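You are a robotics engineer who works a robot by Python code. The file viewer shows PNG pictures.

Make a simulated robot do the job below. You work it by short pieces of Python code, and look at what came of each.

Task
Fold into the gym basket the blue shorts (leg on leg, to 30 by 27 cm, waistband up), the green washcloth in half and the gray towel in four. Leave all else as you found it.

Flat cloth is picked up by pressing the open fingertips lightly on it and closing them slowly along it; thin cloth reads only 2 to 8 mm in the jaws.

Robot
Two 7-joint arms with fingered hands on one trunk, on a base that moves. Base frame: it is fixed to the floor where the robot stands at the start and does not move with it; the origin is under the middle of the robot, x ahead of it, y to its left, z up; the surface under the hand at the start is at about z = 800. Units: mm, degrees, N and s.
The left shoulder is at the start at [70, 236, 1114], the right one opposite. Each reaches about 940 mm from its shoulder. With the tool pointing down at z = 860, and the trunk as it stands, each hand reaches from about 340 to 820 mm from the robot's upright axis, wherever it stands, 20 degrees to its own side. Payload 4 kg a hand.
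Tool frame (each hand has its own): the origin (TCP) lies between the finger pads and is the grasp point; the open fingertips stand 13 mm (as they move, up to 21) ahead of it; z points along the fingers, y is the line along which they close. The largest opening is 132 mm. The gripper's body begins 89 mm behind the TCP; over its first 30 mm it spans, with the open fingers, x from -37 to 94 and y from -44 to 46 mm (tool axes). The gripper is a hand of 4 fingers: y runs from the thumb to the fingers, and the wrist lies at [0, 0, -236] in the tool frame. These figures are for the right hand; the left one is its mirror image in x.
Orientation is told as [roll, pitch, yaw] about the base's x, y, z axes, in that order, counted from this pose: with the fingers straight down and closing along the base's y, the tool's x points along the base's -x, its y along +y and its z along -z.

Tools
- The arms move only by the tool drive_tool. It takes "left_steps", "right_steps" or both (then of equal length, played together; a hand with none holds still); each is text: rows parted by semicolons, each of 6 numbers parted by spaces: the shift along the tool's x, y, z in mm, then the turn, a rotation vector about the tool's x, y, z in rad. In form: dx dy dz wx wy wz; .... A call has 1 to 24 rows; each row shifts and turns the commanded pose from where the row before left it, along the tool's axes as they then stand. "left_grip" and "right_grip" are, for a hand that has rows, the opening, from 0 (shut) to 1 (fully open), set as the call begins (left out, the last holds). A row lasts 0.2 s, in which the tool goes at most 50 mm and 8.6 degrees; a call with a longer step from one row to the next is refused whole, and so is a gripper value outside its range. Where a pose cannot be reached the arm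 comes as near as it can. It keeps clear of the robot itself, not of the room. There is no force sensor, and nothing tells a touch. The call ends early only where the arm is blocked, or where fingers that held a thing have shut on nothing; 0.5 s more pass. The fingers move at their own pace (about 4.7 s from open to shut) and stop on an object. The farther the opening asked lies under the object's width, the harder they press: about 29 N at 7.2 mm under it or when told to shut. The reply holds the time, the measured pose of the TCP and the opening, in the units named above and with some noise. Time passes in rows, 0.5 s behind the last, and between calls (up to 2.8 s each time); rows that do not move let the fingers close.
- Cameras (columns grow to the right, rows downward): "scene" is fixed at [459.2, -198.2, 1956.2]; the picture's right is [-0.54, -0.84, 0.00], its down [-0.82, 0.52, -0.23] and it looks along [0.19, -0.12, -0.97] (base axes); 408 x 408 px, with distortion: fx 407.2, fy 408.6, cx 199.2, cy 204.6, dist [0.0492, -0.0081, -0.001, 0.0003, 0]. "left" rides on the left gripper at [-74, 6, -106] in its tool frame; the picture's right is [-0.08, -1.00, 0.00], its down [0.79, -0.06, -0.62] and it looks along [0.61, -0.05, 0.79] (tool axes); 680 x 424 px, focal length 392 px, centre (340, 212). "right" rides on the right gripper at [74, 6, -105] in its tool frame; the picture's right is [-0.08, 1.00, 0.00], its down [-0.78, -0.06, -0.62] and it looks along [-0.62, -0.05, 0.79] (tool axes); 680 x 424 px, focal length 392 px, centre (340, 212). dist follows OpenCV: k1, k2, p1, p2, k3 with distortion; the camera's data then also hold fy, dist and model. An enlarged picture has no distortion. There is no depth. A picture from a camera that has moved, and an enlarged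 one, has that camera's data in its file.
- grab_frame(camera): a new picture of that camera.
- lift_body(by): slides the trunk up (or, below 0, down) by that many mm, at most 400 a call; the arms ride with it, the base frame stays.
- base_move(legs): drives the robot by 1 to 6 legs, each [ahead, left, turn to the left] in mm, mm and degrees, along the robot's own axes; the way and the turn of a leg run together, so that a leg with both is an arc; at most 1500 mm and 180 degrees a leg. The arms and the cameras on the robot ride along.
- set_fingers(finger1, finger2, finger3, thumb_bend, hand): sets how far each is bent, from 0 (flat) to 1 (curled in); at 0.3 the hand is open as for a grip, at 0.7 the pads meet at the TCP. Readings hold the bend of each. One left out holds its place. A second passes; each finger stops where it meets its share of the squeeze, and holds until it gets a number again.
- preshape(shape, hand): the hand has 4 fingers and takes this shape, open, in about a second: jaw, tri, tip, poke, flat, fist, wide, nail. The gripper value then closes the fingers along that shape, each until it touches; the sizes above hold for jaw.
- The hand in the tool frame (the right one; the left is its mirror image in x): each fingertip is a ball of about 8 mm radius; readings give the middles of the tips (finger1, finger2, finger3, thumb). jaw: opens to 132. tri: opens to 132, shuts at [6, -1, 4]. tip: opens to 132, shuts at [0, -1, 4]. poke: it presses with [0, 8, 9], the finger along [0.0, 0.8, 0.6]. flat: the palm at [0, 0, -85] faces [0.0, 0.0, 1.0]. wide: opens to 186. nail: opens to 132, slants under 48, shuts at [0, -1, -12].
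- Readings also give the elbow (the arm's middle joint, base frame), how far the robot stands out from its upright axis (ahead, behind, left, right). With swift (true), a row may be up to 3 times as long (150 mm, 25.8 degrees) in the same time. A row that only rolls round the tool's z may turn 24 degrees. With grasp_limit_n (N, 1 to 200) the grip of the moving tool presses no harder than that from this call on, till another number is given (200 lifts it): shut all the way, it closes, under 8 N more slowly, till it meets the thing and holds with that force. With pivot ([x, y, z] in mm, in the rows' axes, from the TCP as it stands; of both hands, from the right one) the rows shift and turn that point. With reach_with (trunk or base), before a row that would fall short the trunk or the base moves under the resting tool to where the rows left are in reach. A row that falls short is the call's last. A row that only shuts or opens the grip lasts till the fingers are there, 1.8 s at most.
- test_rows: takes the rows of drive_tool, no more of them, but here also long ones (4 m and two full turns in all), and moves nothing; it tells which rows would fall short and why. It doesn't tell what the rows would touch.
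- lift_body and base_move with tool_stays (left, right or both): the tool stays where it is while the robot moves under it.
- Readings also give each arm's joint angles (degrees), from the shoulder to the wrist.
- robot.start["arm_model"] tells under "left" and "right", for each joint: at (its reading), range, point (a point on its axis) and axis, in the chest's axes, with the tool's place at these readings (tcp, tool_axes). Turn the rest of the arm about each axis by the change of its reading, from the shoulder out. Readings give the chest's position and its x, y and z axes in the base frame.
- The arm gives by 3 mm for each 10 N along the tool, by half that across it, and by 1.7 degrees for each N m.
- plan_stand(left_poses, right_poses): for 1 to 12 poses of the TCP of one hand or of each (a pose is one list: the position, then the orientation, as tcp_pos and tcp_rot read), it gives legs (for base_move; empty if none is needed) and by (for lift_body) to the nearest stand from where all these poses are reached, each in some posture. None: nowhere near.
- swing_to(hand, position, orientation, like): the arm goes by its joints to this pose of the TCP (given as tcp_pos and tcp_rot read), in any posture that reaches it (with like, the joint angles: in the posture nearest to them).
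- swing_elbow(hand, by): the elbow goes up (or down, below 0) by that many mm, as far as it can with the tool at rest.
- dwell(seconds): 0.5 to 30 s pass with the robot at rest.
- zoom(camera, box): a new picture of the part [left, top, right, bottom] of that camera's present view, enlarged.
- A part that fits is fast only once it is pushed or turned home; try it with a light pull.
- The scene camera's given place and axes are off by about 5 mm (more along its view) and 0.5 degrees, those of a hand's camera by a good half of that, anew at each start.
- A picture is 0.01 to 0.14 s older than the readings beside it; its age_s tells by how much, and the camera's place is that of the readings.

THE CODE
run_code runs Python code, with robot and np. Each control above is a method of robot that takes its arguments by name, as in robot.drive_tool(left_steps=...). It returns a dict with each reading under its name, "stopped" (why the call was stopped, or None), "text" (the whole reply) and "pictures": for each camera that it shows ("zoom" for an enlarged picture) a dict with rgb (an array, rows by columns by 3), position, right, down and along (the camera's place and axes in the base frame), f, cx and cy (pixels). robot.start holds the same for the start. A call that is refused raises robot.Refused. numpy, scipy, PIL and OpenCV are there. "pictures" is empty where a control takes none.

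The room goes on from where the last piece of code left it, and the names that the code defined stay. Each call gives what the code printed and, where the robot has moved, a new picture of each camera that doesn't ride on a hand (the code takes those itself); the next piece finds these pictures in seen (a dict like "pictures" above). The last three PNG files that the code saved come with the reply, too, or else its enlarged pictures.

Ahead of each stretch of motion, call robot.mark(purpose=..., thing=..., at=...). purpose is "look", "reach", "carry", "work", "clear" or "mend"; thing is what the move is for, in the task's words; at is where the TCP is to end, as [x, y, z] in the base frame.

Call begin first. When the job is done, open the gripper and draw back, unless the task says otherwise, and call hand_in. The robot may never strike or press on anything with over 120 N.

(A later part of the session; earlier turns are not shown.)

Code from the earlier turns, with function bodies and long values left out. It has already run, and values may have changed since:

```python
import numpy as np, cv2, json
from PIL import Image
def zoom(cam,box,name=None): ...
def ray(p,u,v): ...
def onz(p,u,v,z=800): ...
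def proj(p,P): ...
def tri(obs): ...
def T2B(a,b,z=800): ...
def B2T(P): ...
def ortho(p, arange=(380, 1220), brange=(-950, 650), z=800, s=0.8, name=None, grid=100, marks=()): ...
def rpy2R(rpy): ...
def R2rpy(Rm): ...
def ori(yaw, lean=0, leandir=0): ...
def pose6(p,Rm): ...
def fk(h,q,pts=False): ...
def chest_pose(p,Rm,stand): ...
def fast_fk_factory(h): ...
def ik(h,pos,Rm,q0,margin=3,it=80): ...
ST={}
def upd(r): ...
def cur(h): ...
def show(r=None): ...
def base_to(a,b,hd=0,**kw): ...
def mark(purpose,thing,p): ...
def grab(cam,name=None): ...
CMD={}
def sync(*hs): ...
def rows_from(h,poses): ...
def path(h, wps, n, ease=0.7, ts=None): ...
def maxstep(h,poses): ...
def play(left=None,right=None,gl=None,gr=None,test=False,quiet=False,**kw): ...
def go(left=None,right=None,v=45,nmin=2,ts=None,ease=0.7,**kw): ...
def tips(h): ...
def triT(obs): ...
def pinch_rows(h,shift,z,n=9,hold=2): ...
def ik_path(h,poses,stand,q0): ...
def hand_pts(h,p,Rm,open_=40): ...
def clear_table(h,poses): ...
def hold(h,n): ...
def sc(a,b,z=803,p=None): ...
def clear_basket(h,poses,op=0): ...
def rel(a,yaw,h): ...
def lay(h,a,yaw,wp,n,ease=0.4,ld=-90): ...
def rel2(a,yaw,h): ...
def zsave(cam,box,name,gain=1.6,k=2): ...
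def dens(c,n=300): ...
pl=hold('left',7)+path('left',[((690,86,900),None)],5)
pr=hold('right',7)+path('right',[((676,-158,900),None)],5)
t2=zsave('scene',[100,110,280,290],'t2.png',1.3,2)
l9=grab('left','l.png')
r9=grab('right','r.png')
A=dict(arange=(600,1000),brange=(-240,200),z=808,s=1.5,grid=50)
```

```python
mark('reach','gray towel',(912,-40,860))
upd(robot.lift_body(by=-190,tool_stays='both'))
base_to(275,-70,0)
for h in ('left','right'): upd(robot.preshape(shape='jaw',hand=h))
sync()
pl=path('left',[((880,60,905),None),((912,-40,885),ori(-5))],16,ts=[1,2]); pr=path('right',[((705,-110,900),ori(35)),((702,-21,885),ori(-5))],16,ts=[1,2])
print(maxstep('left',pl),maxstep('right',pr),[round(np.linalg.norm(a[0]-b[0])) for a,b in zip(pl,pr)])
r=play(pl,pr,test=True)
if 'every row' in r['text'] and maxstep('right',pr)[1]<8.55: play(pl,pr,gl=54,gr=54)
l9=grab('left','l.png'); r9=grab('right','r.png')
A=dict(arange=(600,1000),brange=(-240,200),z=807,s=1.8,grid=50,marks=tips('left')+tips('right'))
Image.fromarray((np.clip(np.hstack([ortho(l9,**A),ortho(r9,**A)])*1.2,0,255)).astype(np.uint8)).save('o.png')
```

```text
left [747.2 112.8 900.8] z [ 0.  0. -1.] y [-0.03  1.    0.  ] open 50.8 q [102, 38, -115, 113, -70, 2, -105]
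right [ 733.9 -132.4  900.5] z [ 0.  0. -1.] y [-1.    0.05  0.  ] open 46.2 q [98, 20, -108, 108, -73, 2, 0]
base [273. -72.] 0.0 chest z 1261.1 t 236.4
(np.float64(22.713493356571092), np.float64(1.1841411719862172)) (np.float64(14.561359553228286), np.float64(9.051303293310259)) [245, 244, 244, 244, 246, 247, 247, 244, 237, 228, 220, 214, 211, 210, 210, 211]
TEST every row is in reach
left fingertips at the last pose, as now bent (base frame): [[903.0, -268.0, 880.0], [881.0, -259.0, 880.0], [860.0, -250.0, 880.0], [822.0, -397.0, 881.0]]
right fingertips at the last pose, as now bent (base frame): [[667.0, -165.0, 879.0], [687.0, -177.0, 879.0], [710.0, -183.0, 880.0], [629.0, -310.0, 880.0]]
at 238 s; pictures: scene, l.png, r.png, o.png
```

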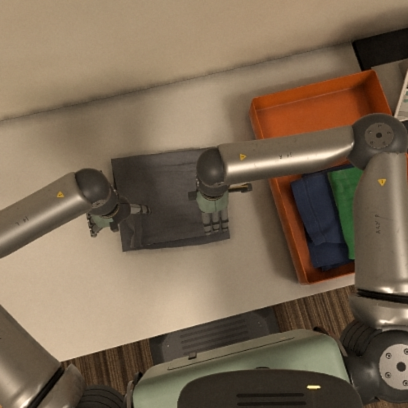

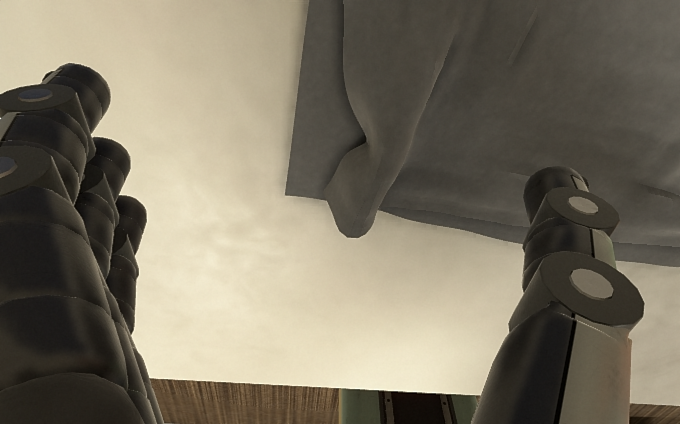

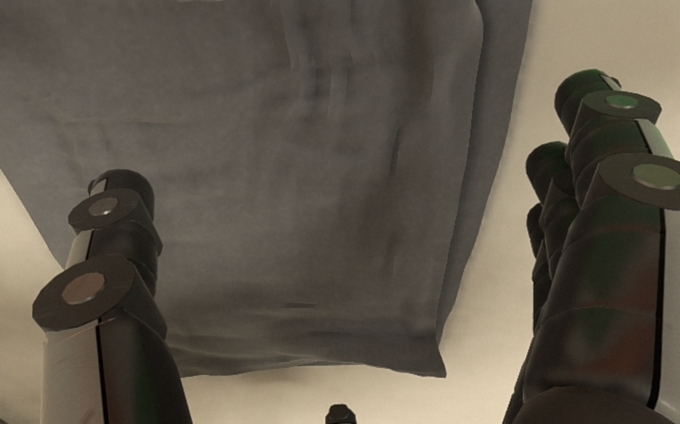

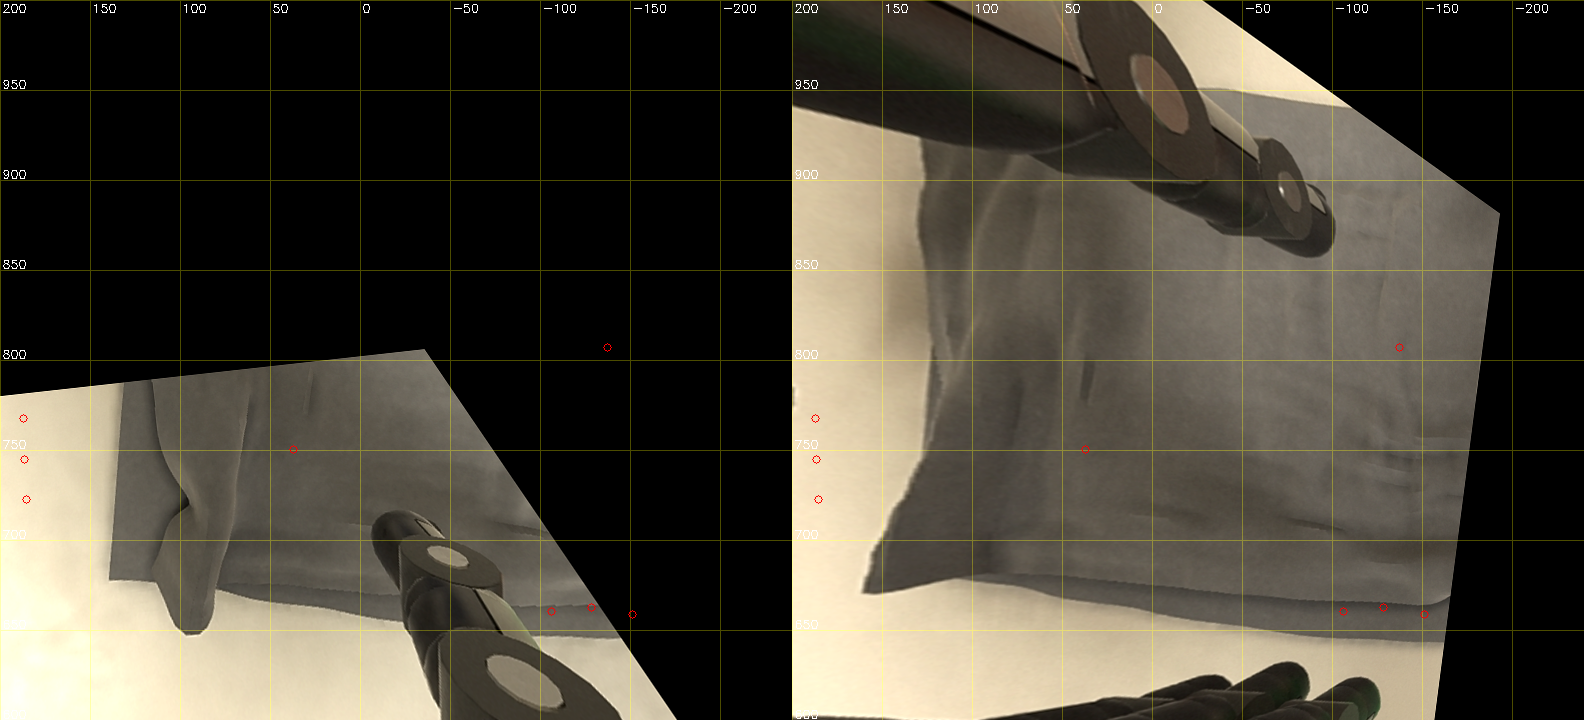

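```python
pl=path('left',[((880,60,905),None),((912,-40,885),ori(-5))],17,0.45,ts=[1,2]); pr=path('right',[((705,-110,900),ori(40)),((702,-21,885),ori(-5))],17,0.45,ts=[1,2])
print(maxstep('left',pl),maxstep('right',pr))
play(pl,pr,gl=54,gr=54)
l9=grab('left','l.png'); r9=grab('right','r.png')
A=dict(arange=(600,1000),brange=(-240,200),z=807,s=1.8,grid=50,marks=tips('left')+tips('right'))
Image.fromarray((np.clip(np.hstack([ortho(l9,**A),ortho(r9,**A)])*1.2,0,255)).astype(np.uint8)).save('o.png')
```

```text
(np.float64(19.793361641986245), np.float64(0.9954973640805904)) (np.float64(12.663818155874111), np.float64(6.877687592447443))
left [912.  -39.5 884.6] z [-0.  0. -1.] y [0.09 1.   0.  ] open 53.5 q [95, -1, -119, 54, -69, 21, -127]
right [701.7 -21.8 885.6] z [-0.  0. -1.] y [0.09 1.   0.  ] open 54.3 q [97, 2, -109, 100, -70, 3, 102]
base [273. -72.] 0.0 chest z 1261.9 t 242.6
  meas-cmd {'left': [-0.0, 0.5, -0.4], 'right': [-0.3, -0.8, 0.6]}
at 243 s; pictures: scene, l.png, r.png, o.png
```

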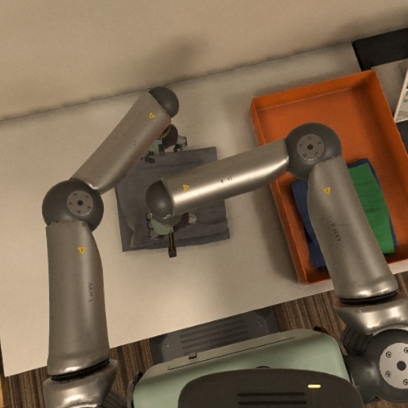

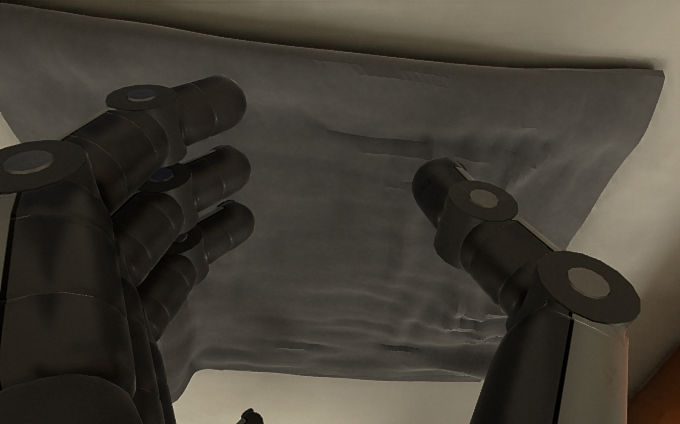

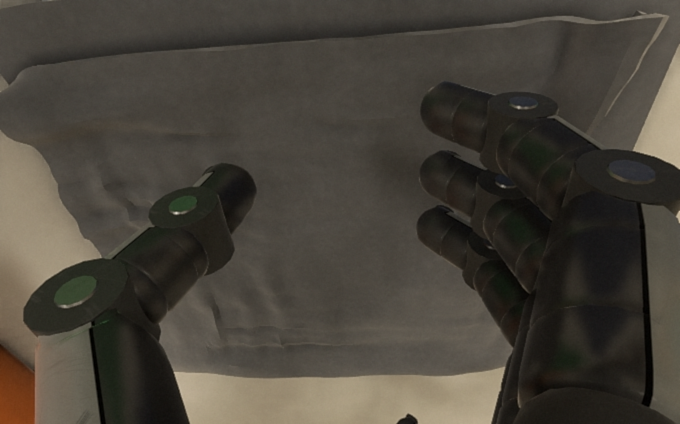

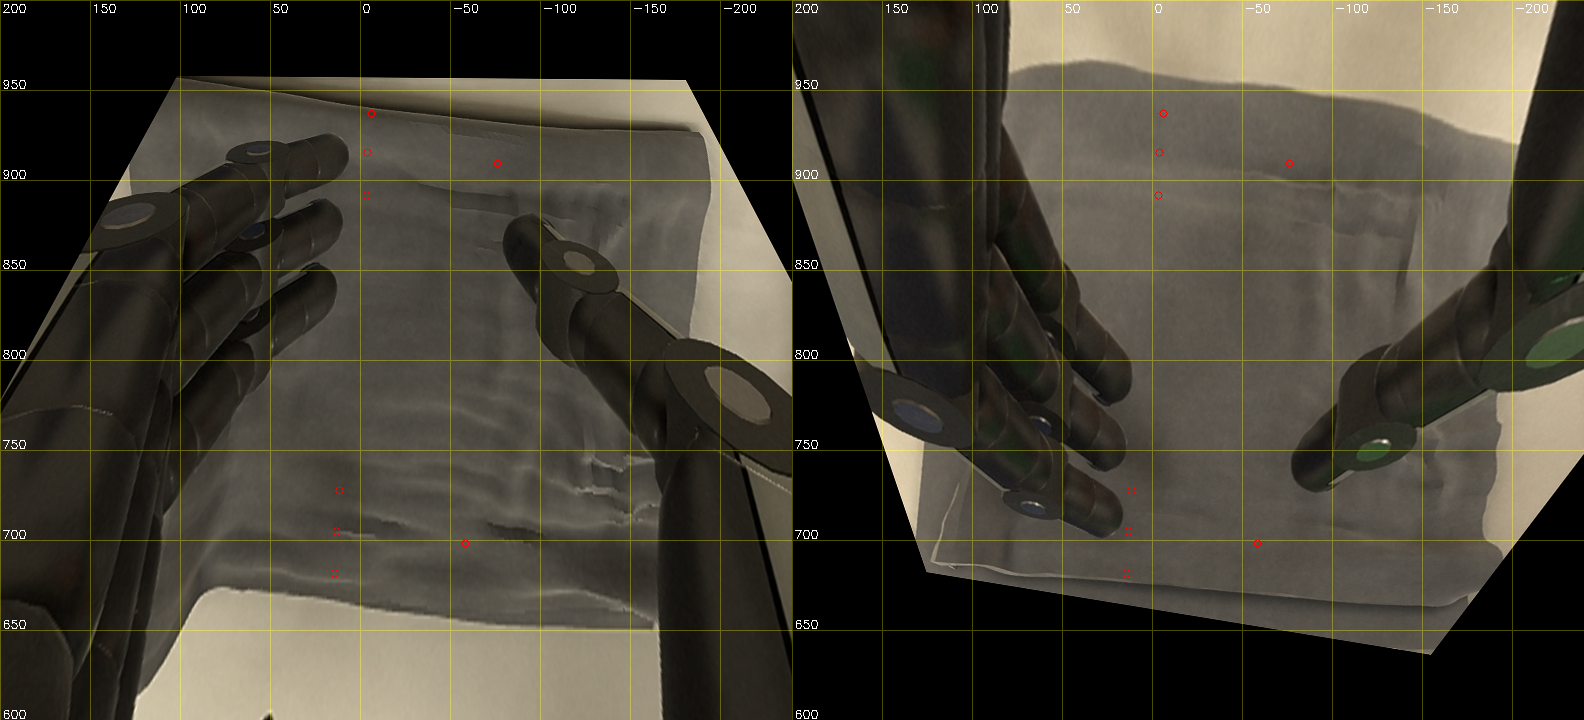

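```python
mark('reach','gray towel',(909,-38,818))
go([((909,-38,832),None),((909,-38,815),None)],[((704,-24,832),None),((704,-24,815),None)],v=18,ease=0.9)
zz={h:min(815.5,B2T(cur(h)[0])[2]-3.0) for h in ('left','right')}; print(zz)
mark('work','gray towel',(909,-38,818))
play(pinch_rows('left',(0,0),zz['left'],n=10,hold=2),pinch_rows('right',(0,0),zz['right'],n=10,hold=2),gl=0,gr=0)
print(ST['left_fingertips'],ST['right_fingertips'])
l9=grab('left','l.png'); r9=grab('right','r.png'); t2=zsave('scene',[100,110,280,290],'t2.png',1.3,2)
```

```text
left [908.9 -37.5 819.4] z [ 0.  0. -1.] y [0.09 1.   0.  ] open 53.2 q [89, -3, -122, 49, -64, 19, -128]
right [703.5 -23.9 820.8] z [-0.    0.01 -1.  ] y [0.09 1.   0.01] open 53.9 q [91, 0, -114, 94, -65, -1, 98]
base [273. -72.] 0.0 chest z 1261.5 t 244.3
  meas-cmd {'left': [-0.1, 0.5, 4.4], 'right': [-0.5, 0.1, 5.8]}
{'left': 815.5, 'right': 815.5}
left [909.1 -36.4 819.4] z [ 0. -0. -1.] y [0.09 1.   0.  ] open 4.6 q [89, -3, -122, 49, -64, 19, -128]
right [704.5 -23.3 820.2] z [ 0.  0. -1.] y [0.08 1.   0.  ] open 9.2 q [91, 0, -114, 94, -65, -1, 98]
base [273. -72.] 0.0 chest z 1261.2 t 250.2
  meas-cmd {'left': [0.1, 1.6, 3.9], 'right': [0.5, 0.7, 4.7]}
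[[-23.0, -0.9, 4.3], [-0.4, 9.3, 6.0], [22.3, 1.4, 4.3], [0.0, -16.2, 2.7]] [[24.0, -0.5, 2.8], [-0.2, 10.5, 4.4], [-23.3, 0.0, 3.7], [0.4, -17.0, 1.6]]
at 251 s; pictures: scene, l.png, r.png, t2.png
```

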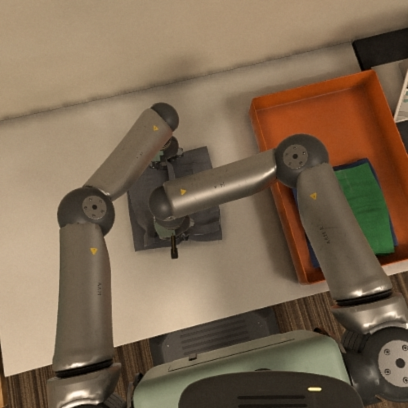

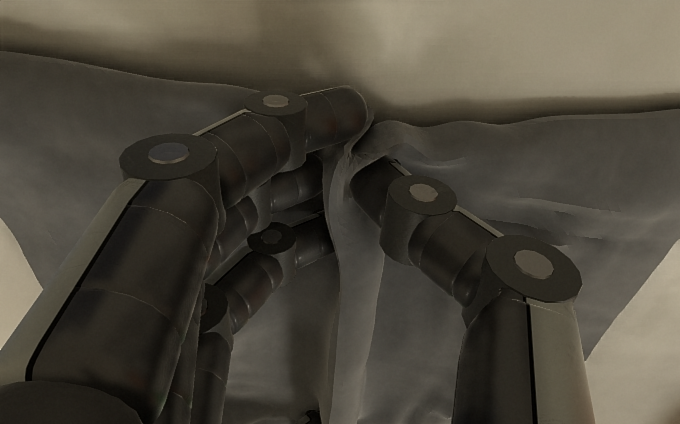

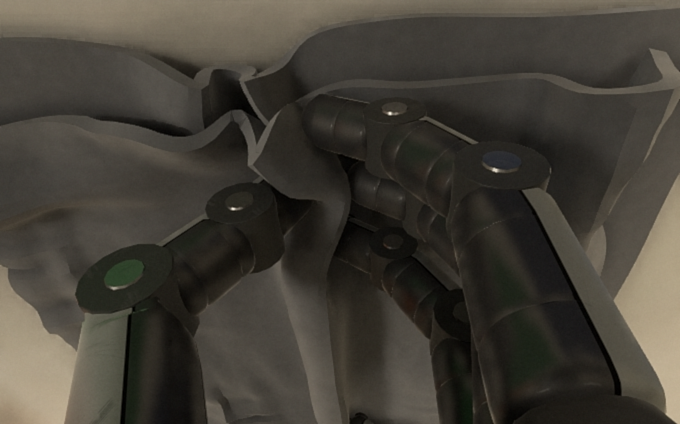

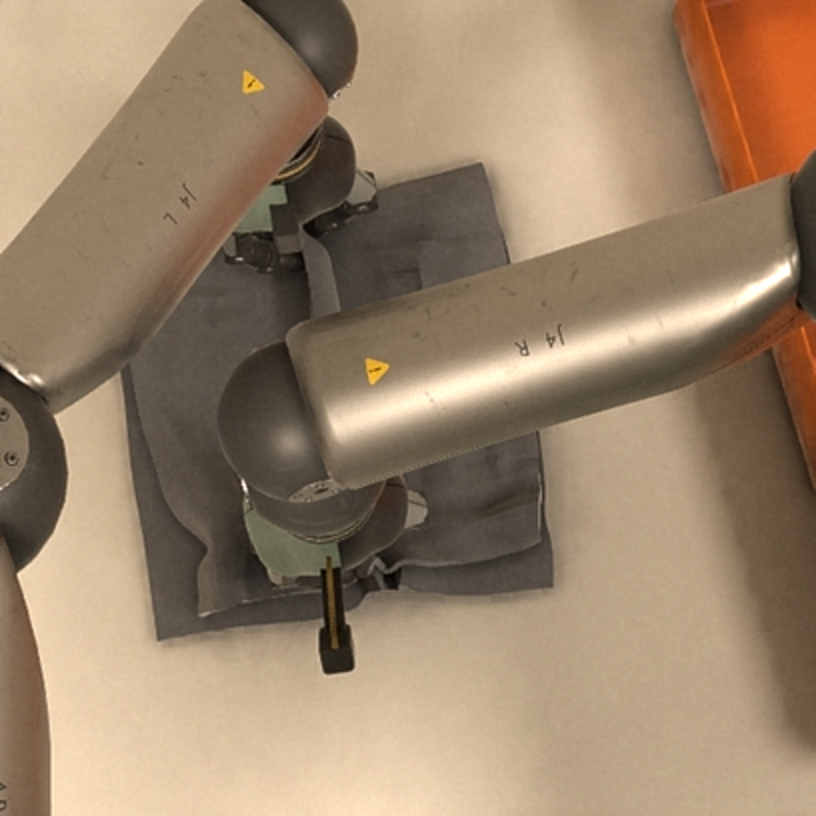

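```python
pL,pR=CMD['left'][0].copy(),CMD['right'][0].copy(); c0=(pL+pR)/2; dv=(pL-pR)/2; half=np.linalg.norm(dv[:2])-0.5; th0=np.degrees(np.arctan2(dv[1],dv[0]))
n=23; pl=[];pr=[]
sm=lambda x: 0.5-0.5*np.cos(np.pi*np.clip(x,0,1))
for i in range(1,n+1):
    t=i/n; zf_=sm(t/0.55); s=np.clip((t-0.26)/0.74,0,1); s=0.45*s+0.55*sm(s)
    c=np.array([c0[0]+(885-c0[0])*s,c0[1]+(-72-c0[1])*s,c0[2]+(1055-c0[2])*zf_]); th=th0+(90-th0)*s; yaw=-5+95*s
    e=np.array([np.cos(np.radians(th)),np.sin(np.radians(th)),0])*half
    pl.append((c+e,ori(yaw))); pr.append((c-e,ori(yaw)))
print(half,th0,maxstep('left',pl),maxstep('right',pr))
r=play(pl,pr,test=True)
if 'every row' in r['text']:
    mark('carry','gray towel',(885,-175,1055)); play(pl,pr)
l9=grab('left','l.png'); r9=grab('right','r.png'); t2=zsave('scene',[80,40,280,240],'t2.png',1.3,2)
```

```text
102.23874634236103 -3.9068163841034207 (np.float64(30.01754633251073), np.float64(7.327115437845437)) (np.float64(30.426932197881833), np.float64(7.327115437845437))
TEST every row is in reach
left fingertips at the last pose, as now bent (base frame): [[857.0, -231.0, 1051.0], [840.0, -249.0, 1050.0], [840.0, -274.0, 1051.0], [864.0, -257.0, 1052.0]]
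right fingertips at the last pose, as now bent (base frame): [[777.0, -468.0, 1052.0], [774.0, -443.0, 1051.0], [791.0, -424.0, 1051.0], [800.0, -451.0, 1053.0]]
left [ 885.1   29.9 1055. ] z [ 0. -0. -1.] y [-1.    0.01 -0.  ] open 2.9 q [120, 12, -122, 78, -71, 33, -28]
right [ 885.3 -174.4 1055.5] z [ 0.  0. -1.] y [-1. -0. -0.] open 5.1 q [123, 11, -129, 79, -64, 37, -24]
base [273. -72.] 0.0 chest z 1260.9 t 255.7
  meas-cmd {'left': [0.1, -0.4, 0.0], 'right': [0.3, -0.2, 0.5]}
at 257 s; pictures: scene, l.png, r.png, t2.png
```

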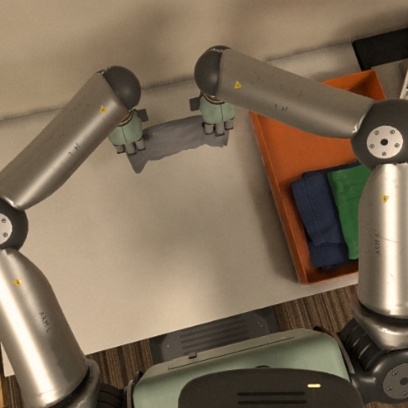

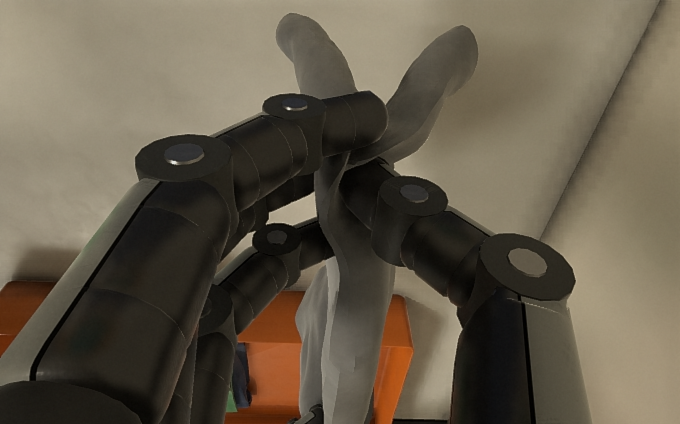

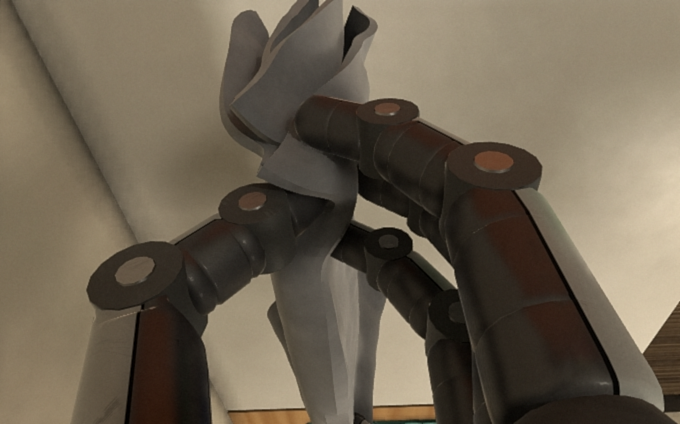

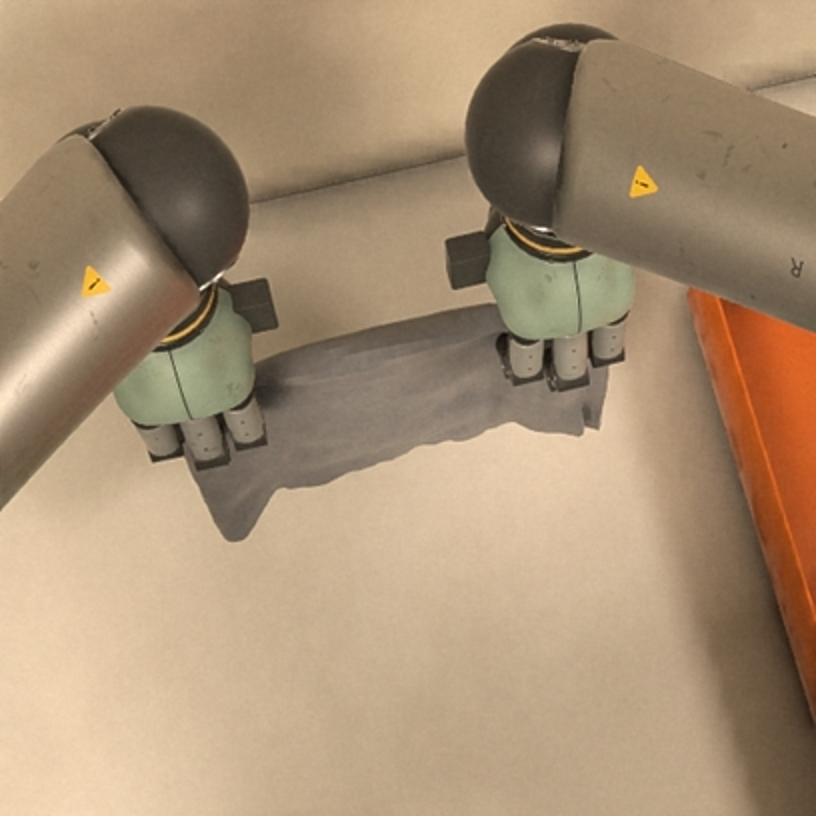

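```python
mark('carry','gray towel',(1045,-601,1040))
base_to(322,-497,0); sync()
def pair(wp,n,ease=0.4,ts=None):
    return (path('left',[((a,-396.5,z),ori(90,l,0)) for a,z,l in wp],n,ease,ts),path('right',[((a,-600.5,z),ori(90,l,0)) for a,z,l in wp],n,ease,ts))
pl,pr=pair([(1020,1052,8),(1048,1015,12),(1035,985,14),(985,968,16),(945,945,18)],18)
print(maxstep('left',pl),clear_basket('left',pl),clear_basket('right',pr),clear_table('left',pl))
r=play(pl,pr,test=True)
if 'every row' in r['text']: play(pl,pr)
l9=grab('left','l.png'); r9=grab('right','r.png'); t2=zsave('scene',[240,30,408,198],'t2.png',1.2,2)
```

```text
left [ 937.2 -389.5 1054.8] z [ 0. -0. -1.] y [-1.   -0.01 -0.  ] open 2.9 q [120, 12, -122, 78, -71, 33, -28]
right [ 940.3 -594.  1055.7] z [ 0.  0. -1.] y [-1.   -0.02 -0.  ] open 5.1 q [123, 11, -129, 79, -64, 37, -24]
base [ 322. -504.] 0.8 chest z 1260.9 t 260.1
(np.float64(20.324639775750125), np.float64(1.5605759968194572)) 54 63 78
TEST every row is in reach
left fingertips at the last pose, as now bent (base frame): [[784.0, -659.0, 945.0], [761.0, -676.0, 936.0], [764.0, -701.0, 943.0], [781.0, -682.0, 948.0]]
right fingertips at the last pose, as now bent (base frame): [[701.0, -893.0, 944.0], [695.0, -867.0, 935.0], [715.0, -850.0, 942.0], [716.0, -874.0, 948.0]]
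left [ 944.7 -399.6  945.6] z [ 0.31  0.   -0.95] y [-0.95  0.   -0.31] open 2.9 q [111, 18, -124, 96, -57, 0, -14]
right [ 944.6 -603.   945.2] z [ 0.31  0.01 -0.95] y [-0.95  0.   -0.31] open 4.6 q [109, 21, -120, 97, -60, -3, -15]
base [ 322. -504.] 0.8 chest z 1261.2 t 264.7
  meas-cmd {'left': [-0.3, -3.1, 0.6], 'right': [-0.4, -2.5, 0.2]}
at 265 s; pictures: scene, l.png, r.png, t2.png
```

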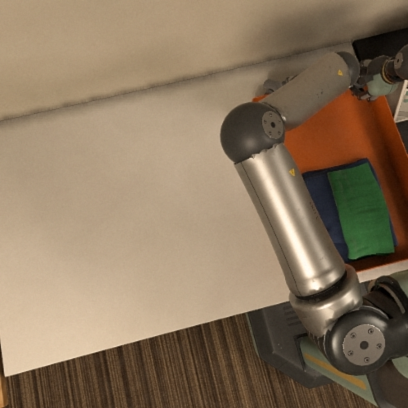

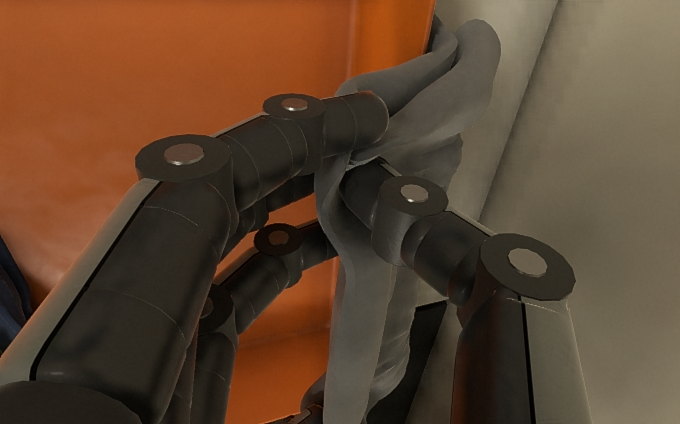

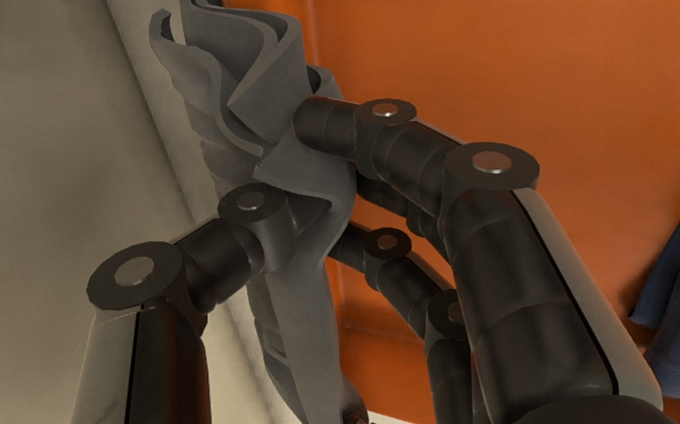

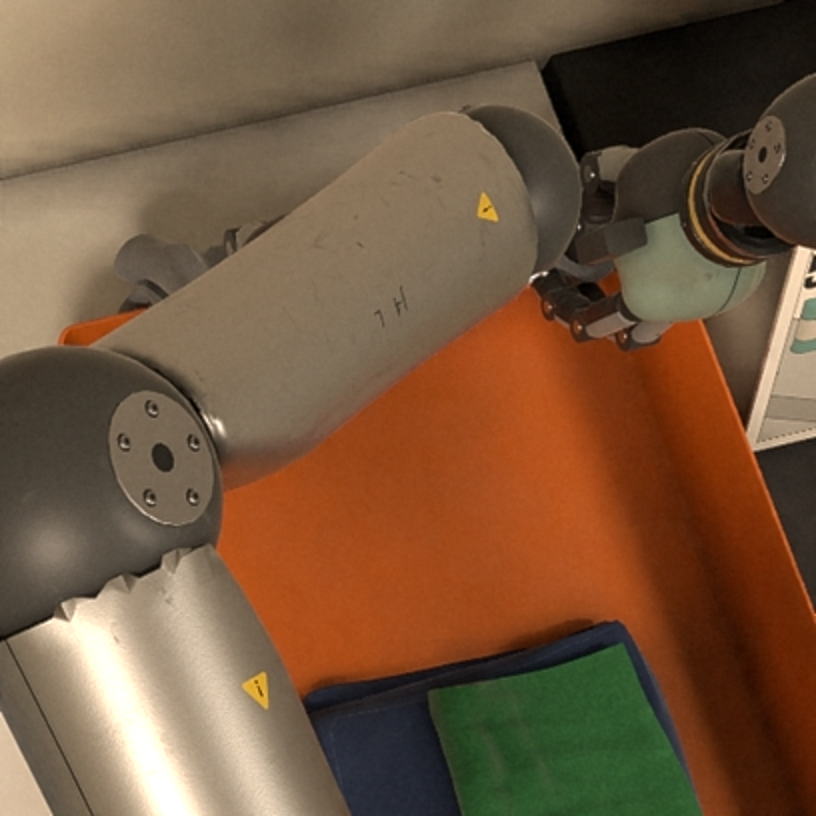

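```python
pl,pr=pair([(900,918,20),(868,893,22),(850,872,23)],10,0.5)
print(maxstep('left',pl),clear_basket('left',pl),clear_basket('right',pr))
r=play(pl,pr,test=True)
if 'every row' in r['text']:
    mark('carry','gray towel',(850,-600,872)); play(pl,pr)
l9=grab('left','l.png'); r9=grab('right','r.png'); t2=zsave('scene',[240,30,408,198],'t2.png',1.2,2)
```

```text
(np.float64(15.467376899275846), np.float64(0.7567656438934511)) 34 50
TEST every row is in reach
left fingertips at the last pose, as now bent (base frame): [[693.0, -629.0, 874.0], [672.0, -646.0, 862.0], [675.0, -671.0, 870.0], [691.0, -652.0, 875.0]]
right fingertips at the last pose, as now bent (base frame): [[612.0, -863.0, 871.0], [606.0, -837.0, 861.0], [625.0, -819.0, 869.0], [626.0, -844.0, 875.0]]
left [ 849.5 -399.3  872.3] z [ 0.39 -0.   -0.92] y [-0.92  0.01 -0.39] open 2.9 q [105, 20, -127, 115, -55, -22, 0]
right [ 849.9 -602.7  871.5] z [ 0.39  0.01 -0.92] y [-0.92  0.   -0.39] open 4.6 q [103, 22, -125, 116, -58, -25, 0]
base [ 322. -504.] 0.8 chest z 1260.7 t 267.6
  meas-cmd {'left': [-0.5, -2.8, 0.3], 'right': [-0.1, -2.2, -0.5]}
at 268 s; pictures: scene, l.png, r.png, t2.png
```

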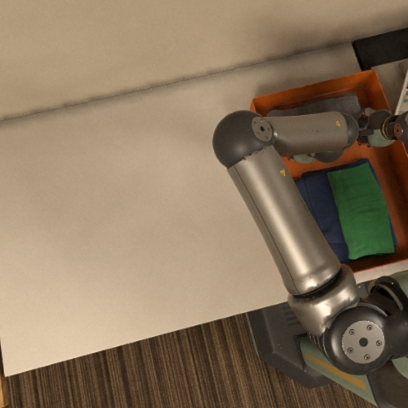

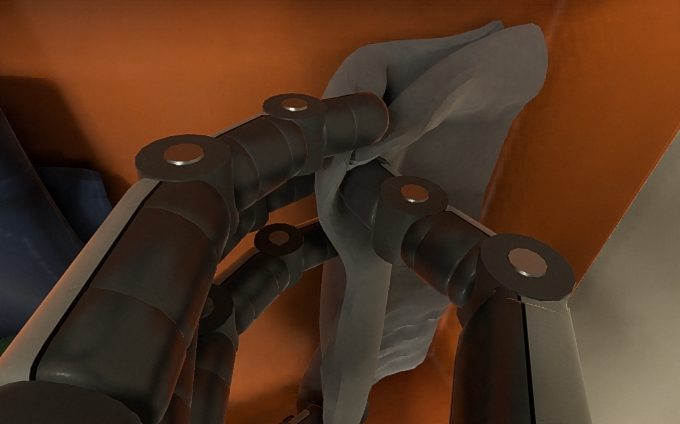

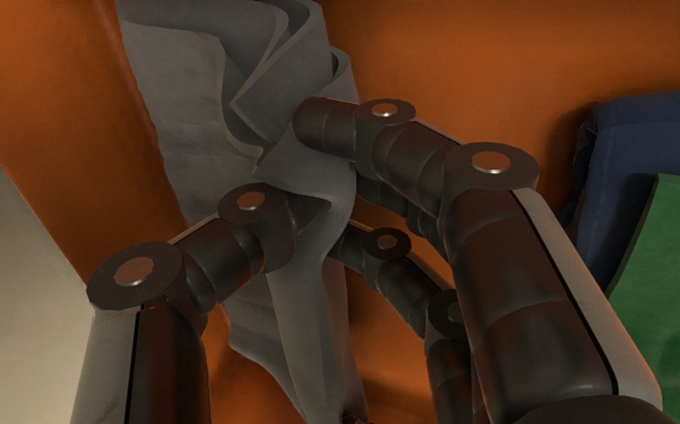

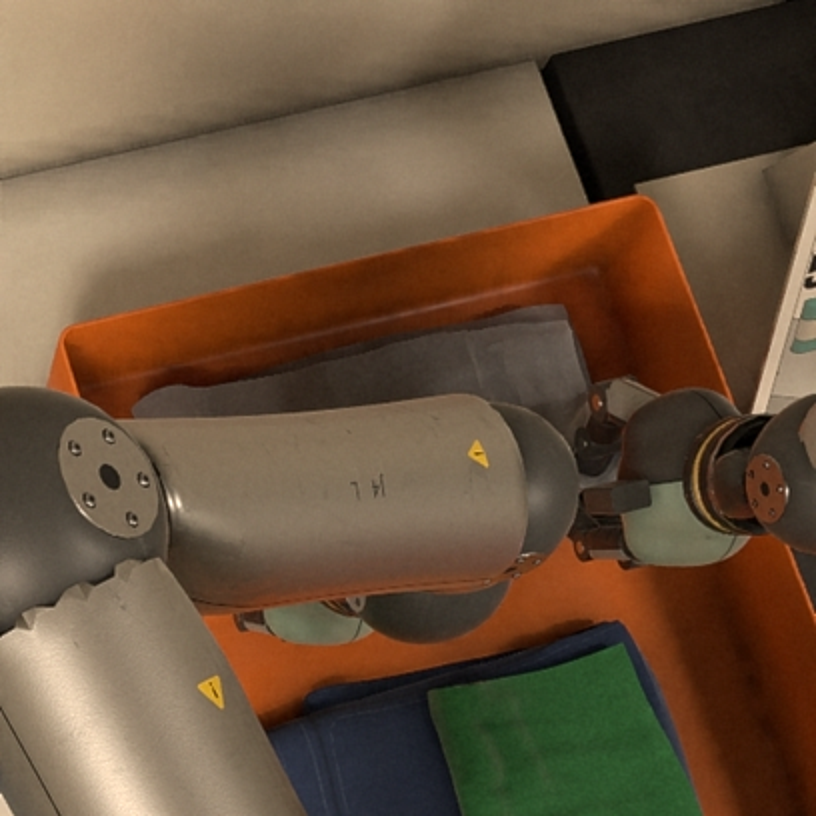

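```python
pl,pr=pair([(846,836,27)],4,0.7)
print(clear_basket('left',pl,26),clear_basket('right',pr,26))
mark('carry','gray towel',(846,-600,836)); play(pl,pr)
l9=grab('left','l.png'); r9=grab('right','r.png'); t2=zsave('scene',[240,30,408,198],'t2.png',1.2,2)
```

```text
15 13
left [ 845.9 -399.6  835.8] z [ 0.45  0.   -0.89] y [-0.89  0.   -0.45] open 2.9 q [98, 20, -128, 114, -55, -33, -1]
right [ 845.6 -603.   835.4] z [ 0.45  0.   -0.89] y [-0.89  0.   -0.45] open 4.6 q [96, 22, -125, 115, -57, -35, -1]
base [ 322. -504.] 0.8 chest z 1260.8 t 268.8
  meas-cmd {'left': [-0.1, -3.1, -0.2], 'right': [-0.4, -2.5, -0.6]}
at 269 s; pictures: scene, l.png, r.png, t2.png
```

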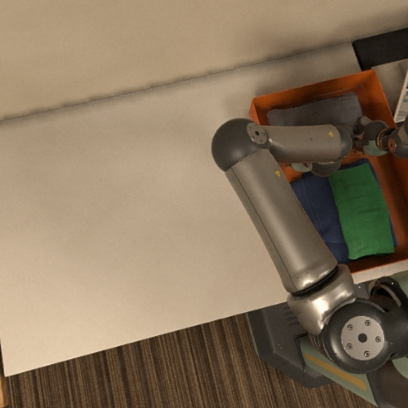

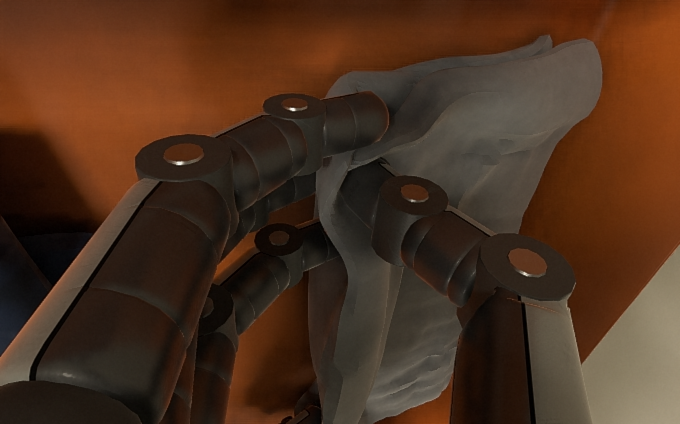

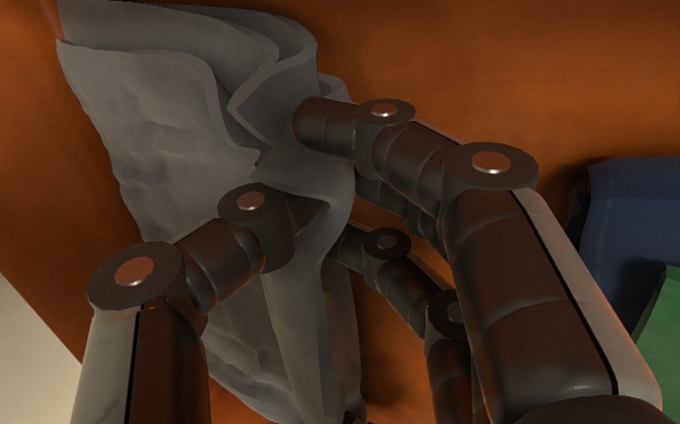

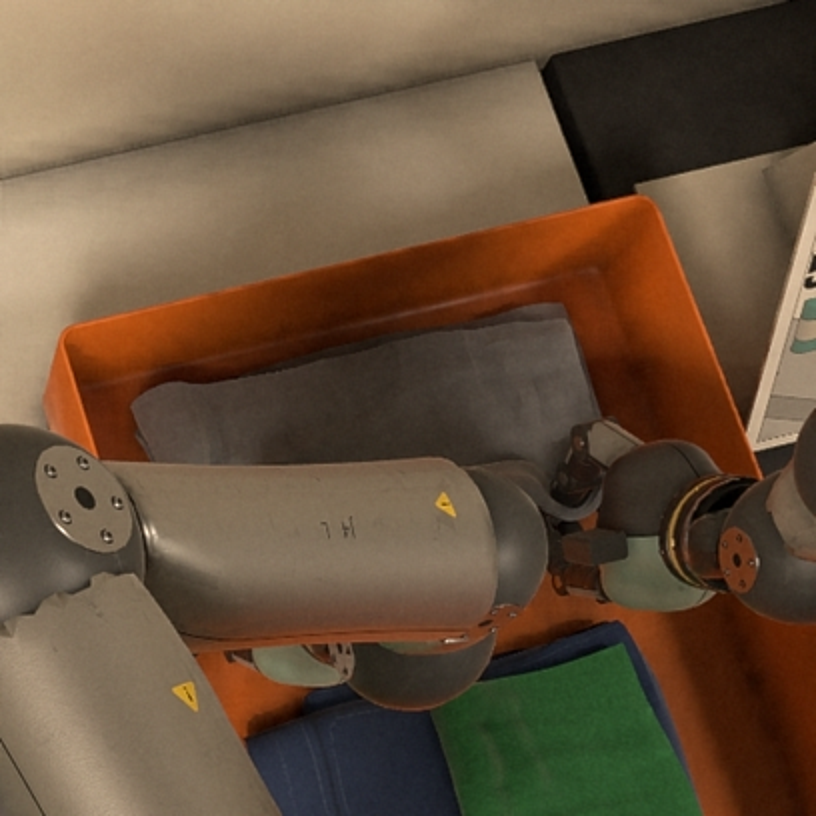

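```python
pl,pr=pair([(836,835,27)],2,0.7); play(pl,pr,quiet=True)
pl2,pr2=pair([(828,838,19),(813,843,5),(806,880,0),(815,965,0)],12,0.4)
pl=hold('left',3)+pl2; pr=hold('right',3)+pr2
print(maxstep('left',pl),clear_basket('left',pl,30),clear_basket('right',pr,30))
r=play(pl,pr,test=True)
if 'every row' in r['text']:
    mark('clear','gray towel',(815,-600,965)); play(pl,pr,gl=30,gr=32)
l9=grab('left','l.png'); r9=grab('right','r.png'); t2=zsave('scene',[240,30,408,198],'t2.png',1.2,2)
```

```text
(np.float64(27.23078666474891), np.float64(4.399205308165196)) 14 12
TEST every row is in reach
left fingertips at the last pose, as now bent (base frame): [[660.0, -618.0, 964.0], [636.0, -634.0, 959.0], [641.0, -660.0, 962.0], [658.0, -641.0, 963.0]]
right fingertips at the last pose, as now bent (base frame): [[578.0, -852.0, 962.0], [570.0, -825.0, 958.0], [591.0, -808.0, 961.0], [593.0, -833.0, 963.0]]
left [ 814.8 -399.2  965.1] z [ 0.  0. -1.] y [-1.    0.01  0.  ] open 29.9 q [112, 24, -115, 108, -68, 14, -8]
right [ 814.2 -602.5  964.8] z [-0.  0. -1.] y [-1. -0.  0.] open 32.6 q [110, 26, -112, 109, -71, 12, -7]
base [ 322. -504.] 0.8 chest z 1261.5 t 274.4
  meas-cmd {'left': [-0.2, -2.7, 0.1], 'right': [-0.8, -2.0, -0.2]}
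at 274 s; pictures: scene, l.png, r.png, t2.png
```

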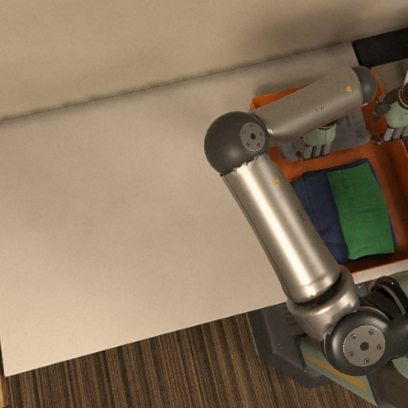

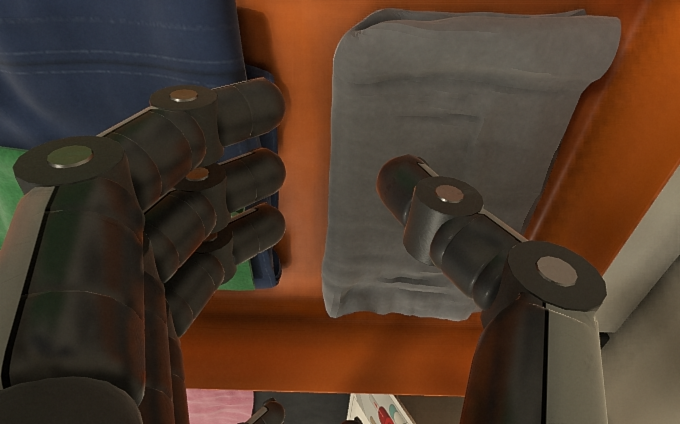

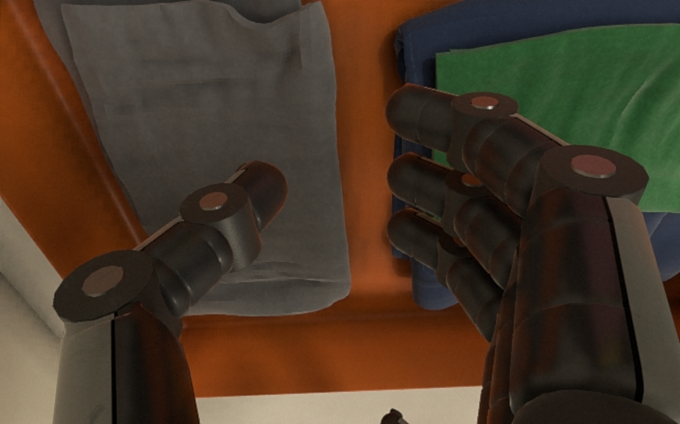

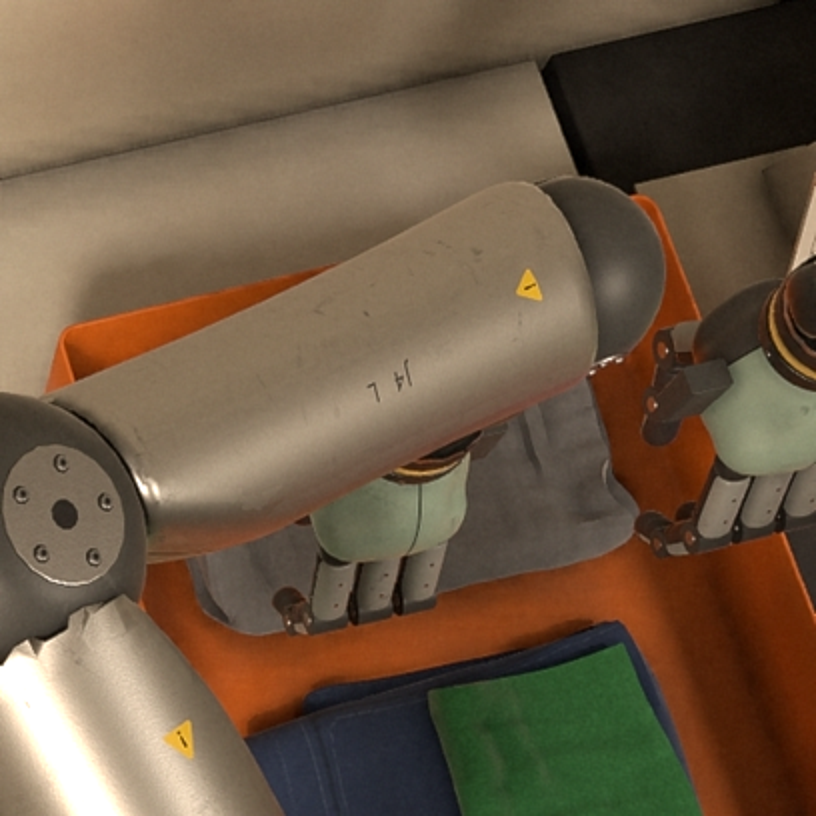

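```python
A=dict(arange=(740,1020),brange=(-700,-310),z=822,s=2.2,grid=50)
Image.fromarray((np.clip(np.hstack([ortho(l9,**A),ortho(r9,**A)])*1.35,0,255)).astype(np.uint8)).save('o.png')
zl=zsave('left',[310,0,640,130],'zl.png',1.5); zr=zsave('right',[20,0,360,130],'zr.png',1.6)
print('fold corner right',triT([(l9,334,317),(r9,320,2)]))
print('far-left corner',triT([(l9,619,18),(r9,175,316)]))
```

```text
fold corner right (array([ 825.5, -636.8,  835.8]), [2.4, 2.4])
far-left corner (array([ 989.4, -366.5,  820.8]), [10.4, 10.4])
at 274 s; pictures: o.png, zl.png, zr.png
```

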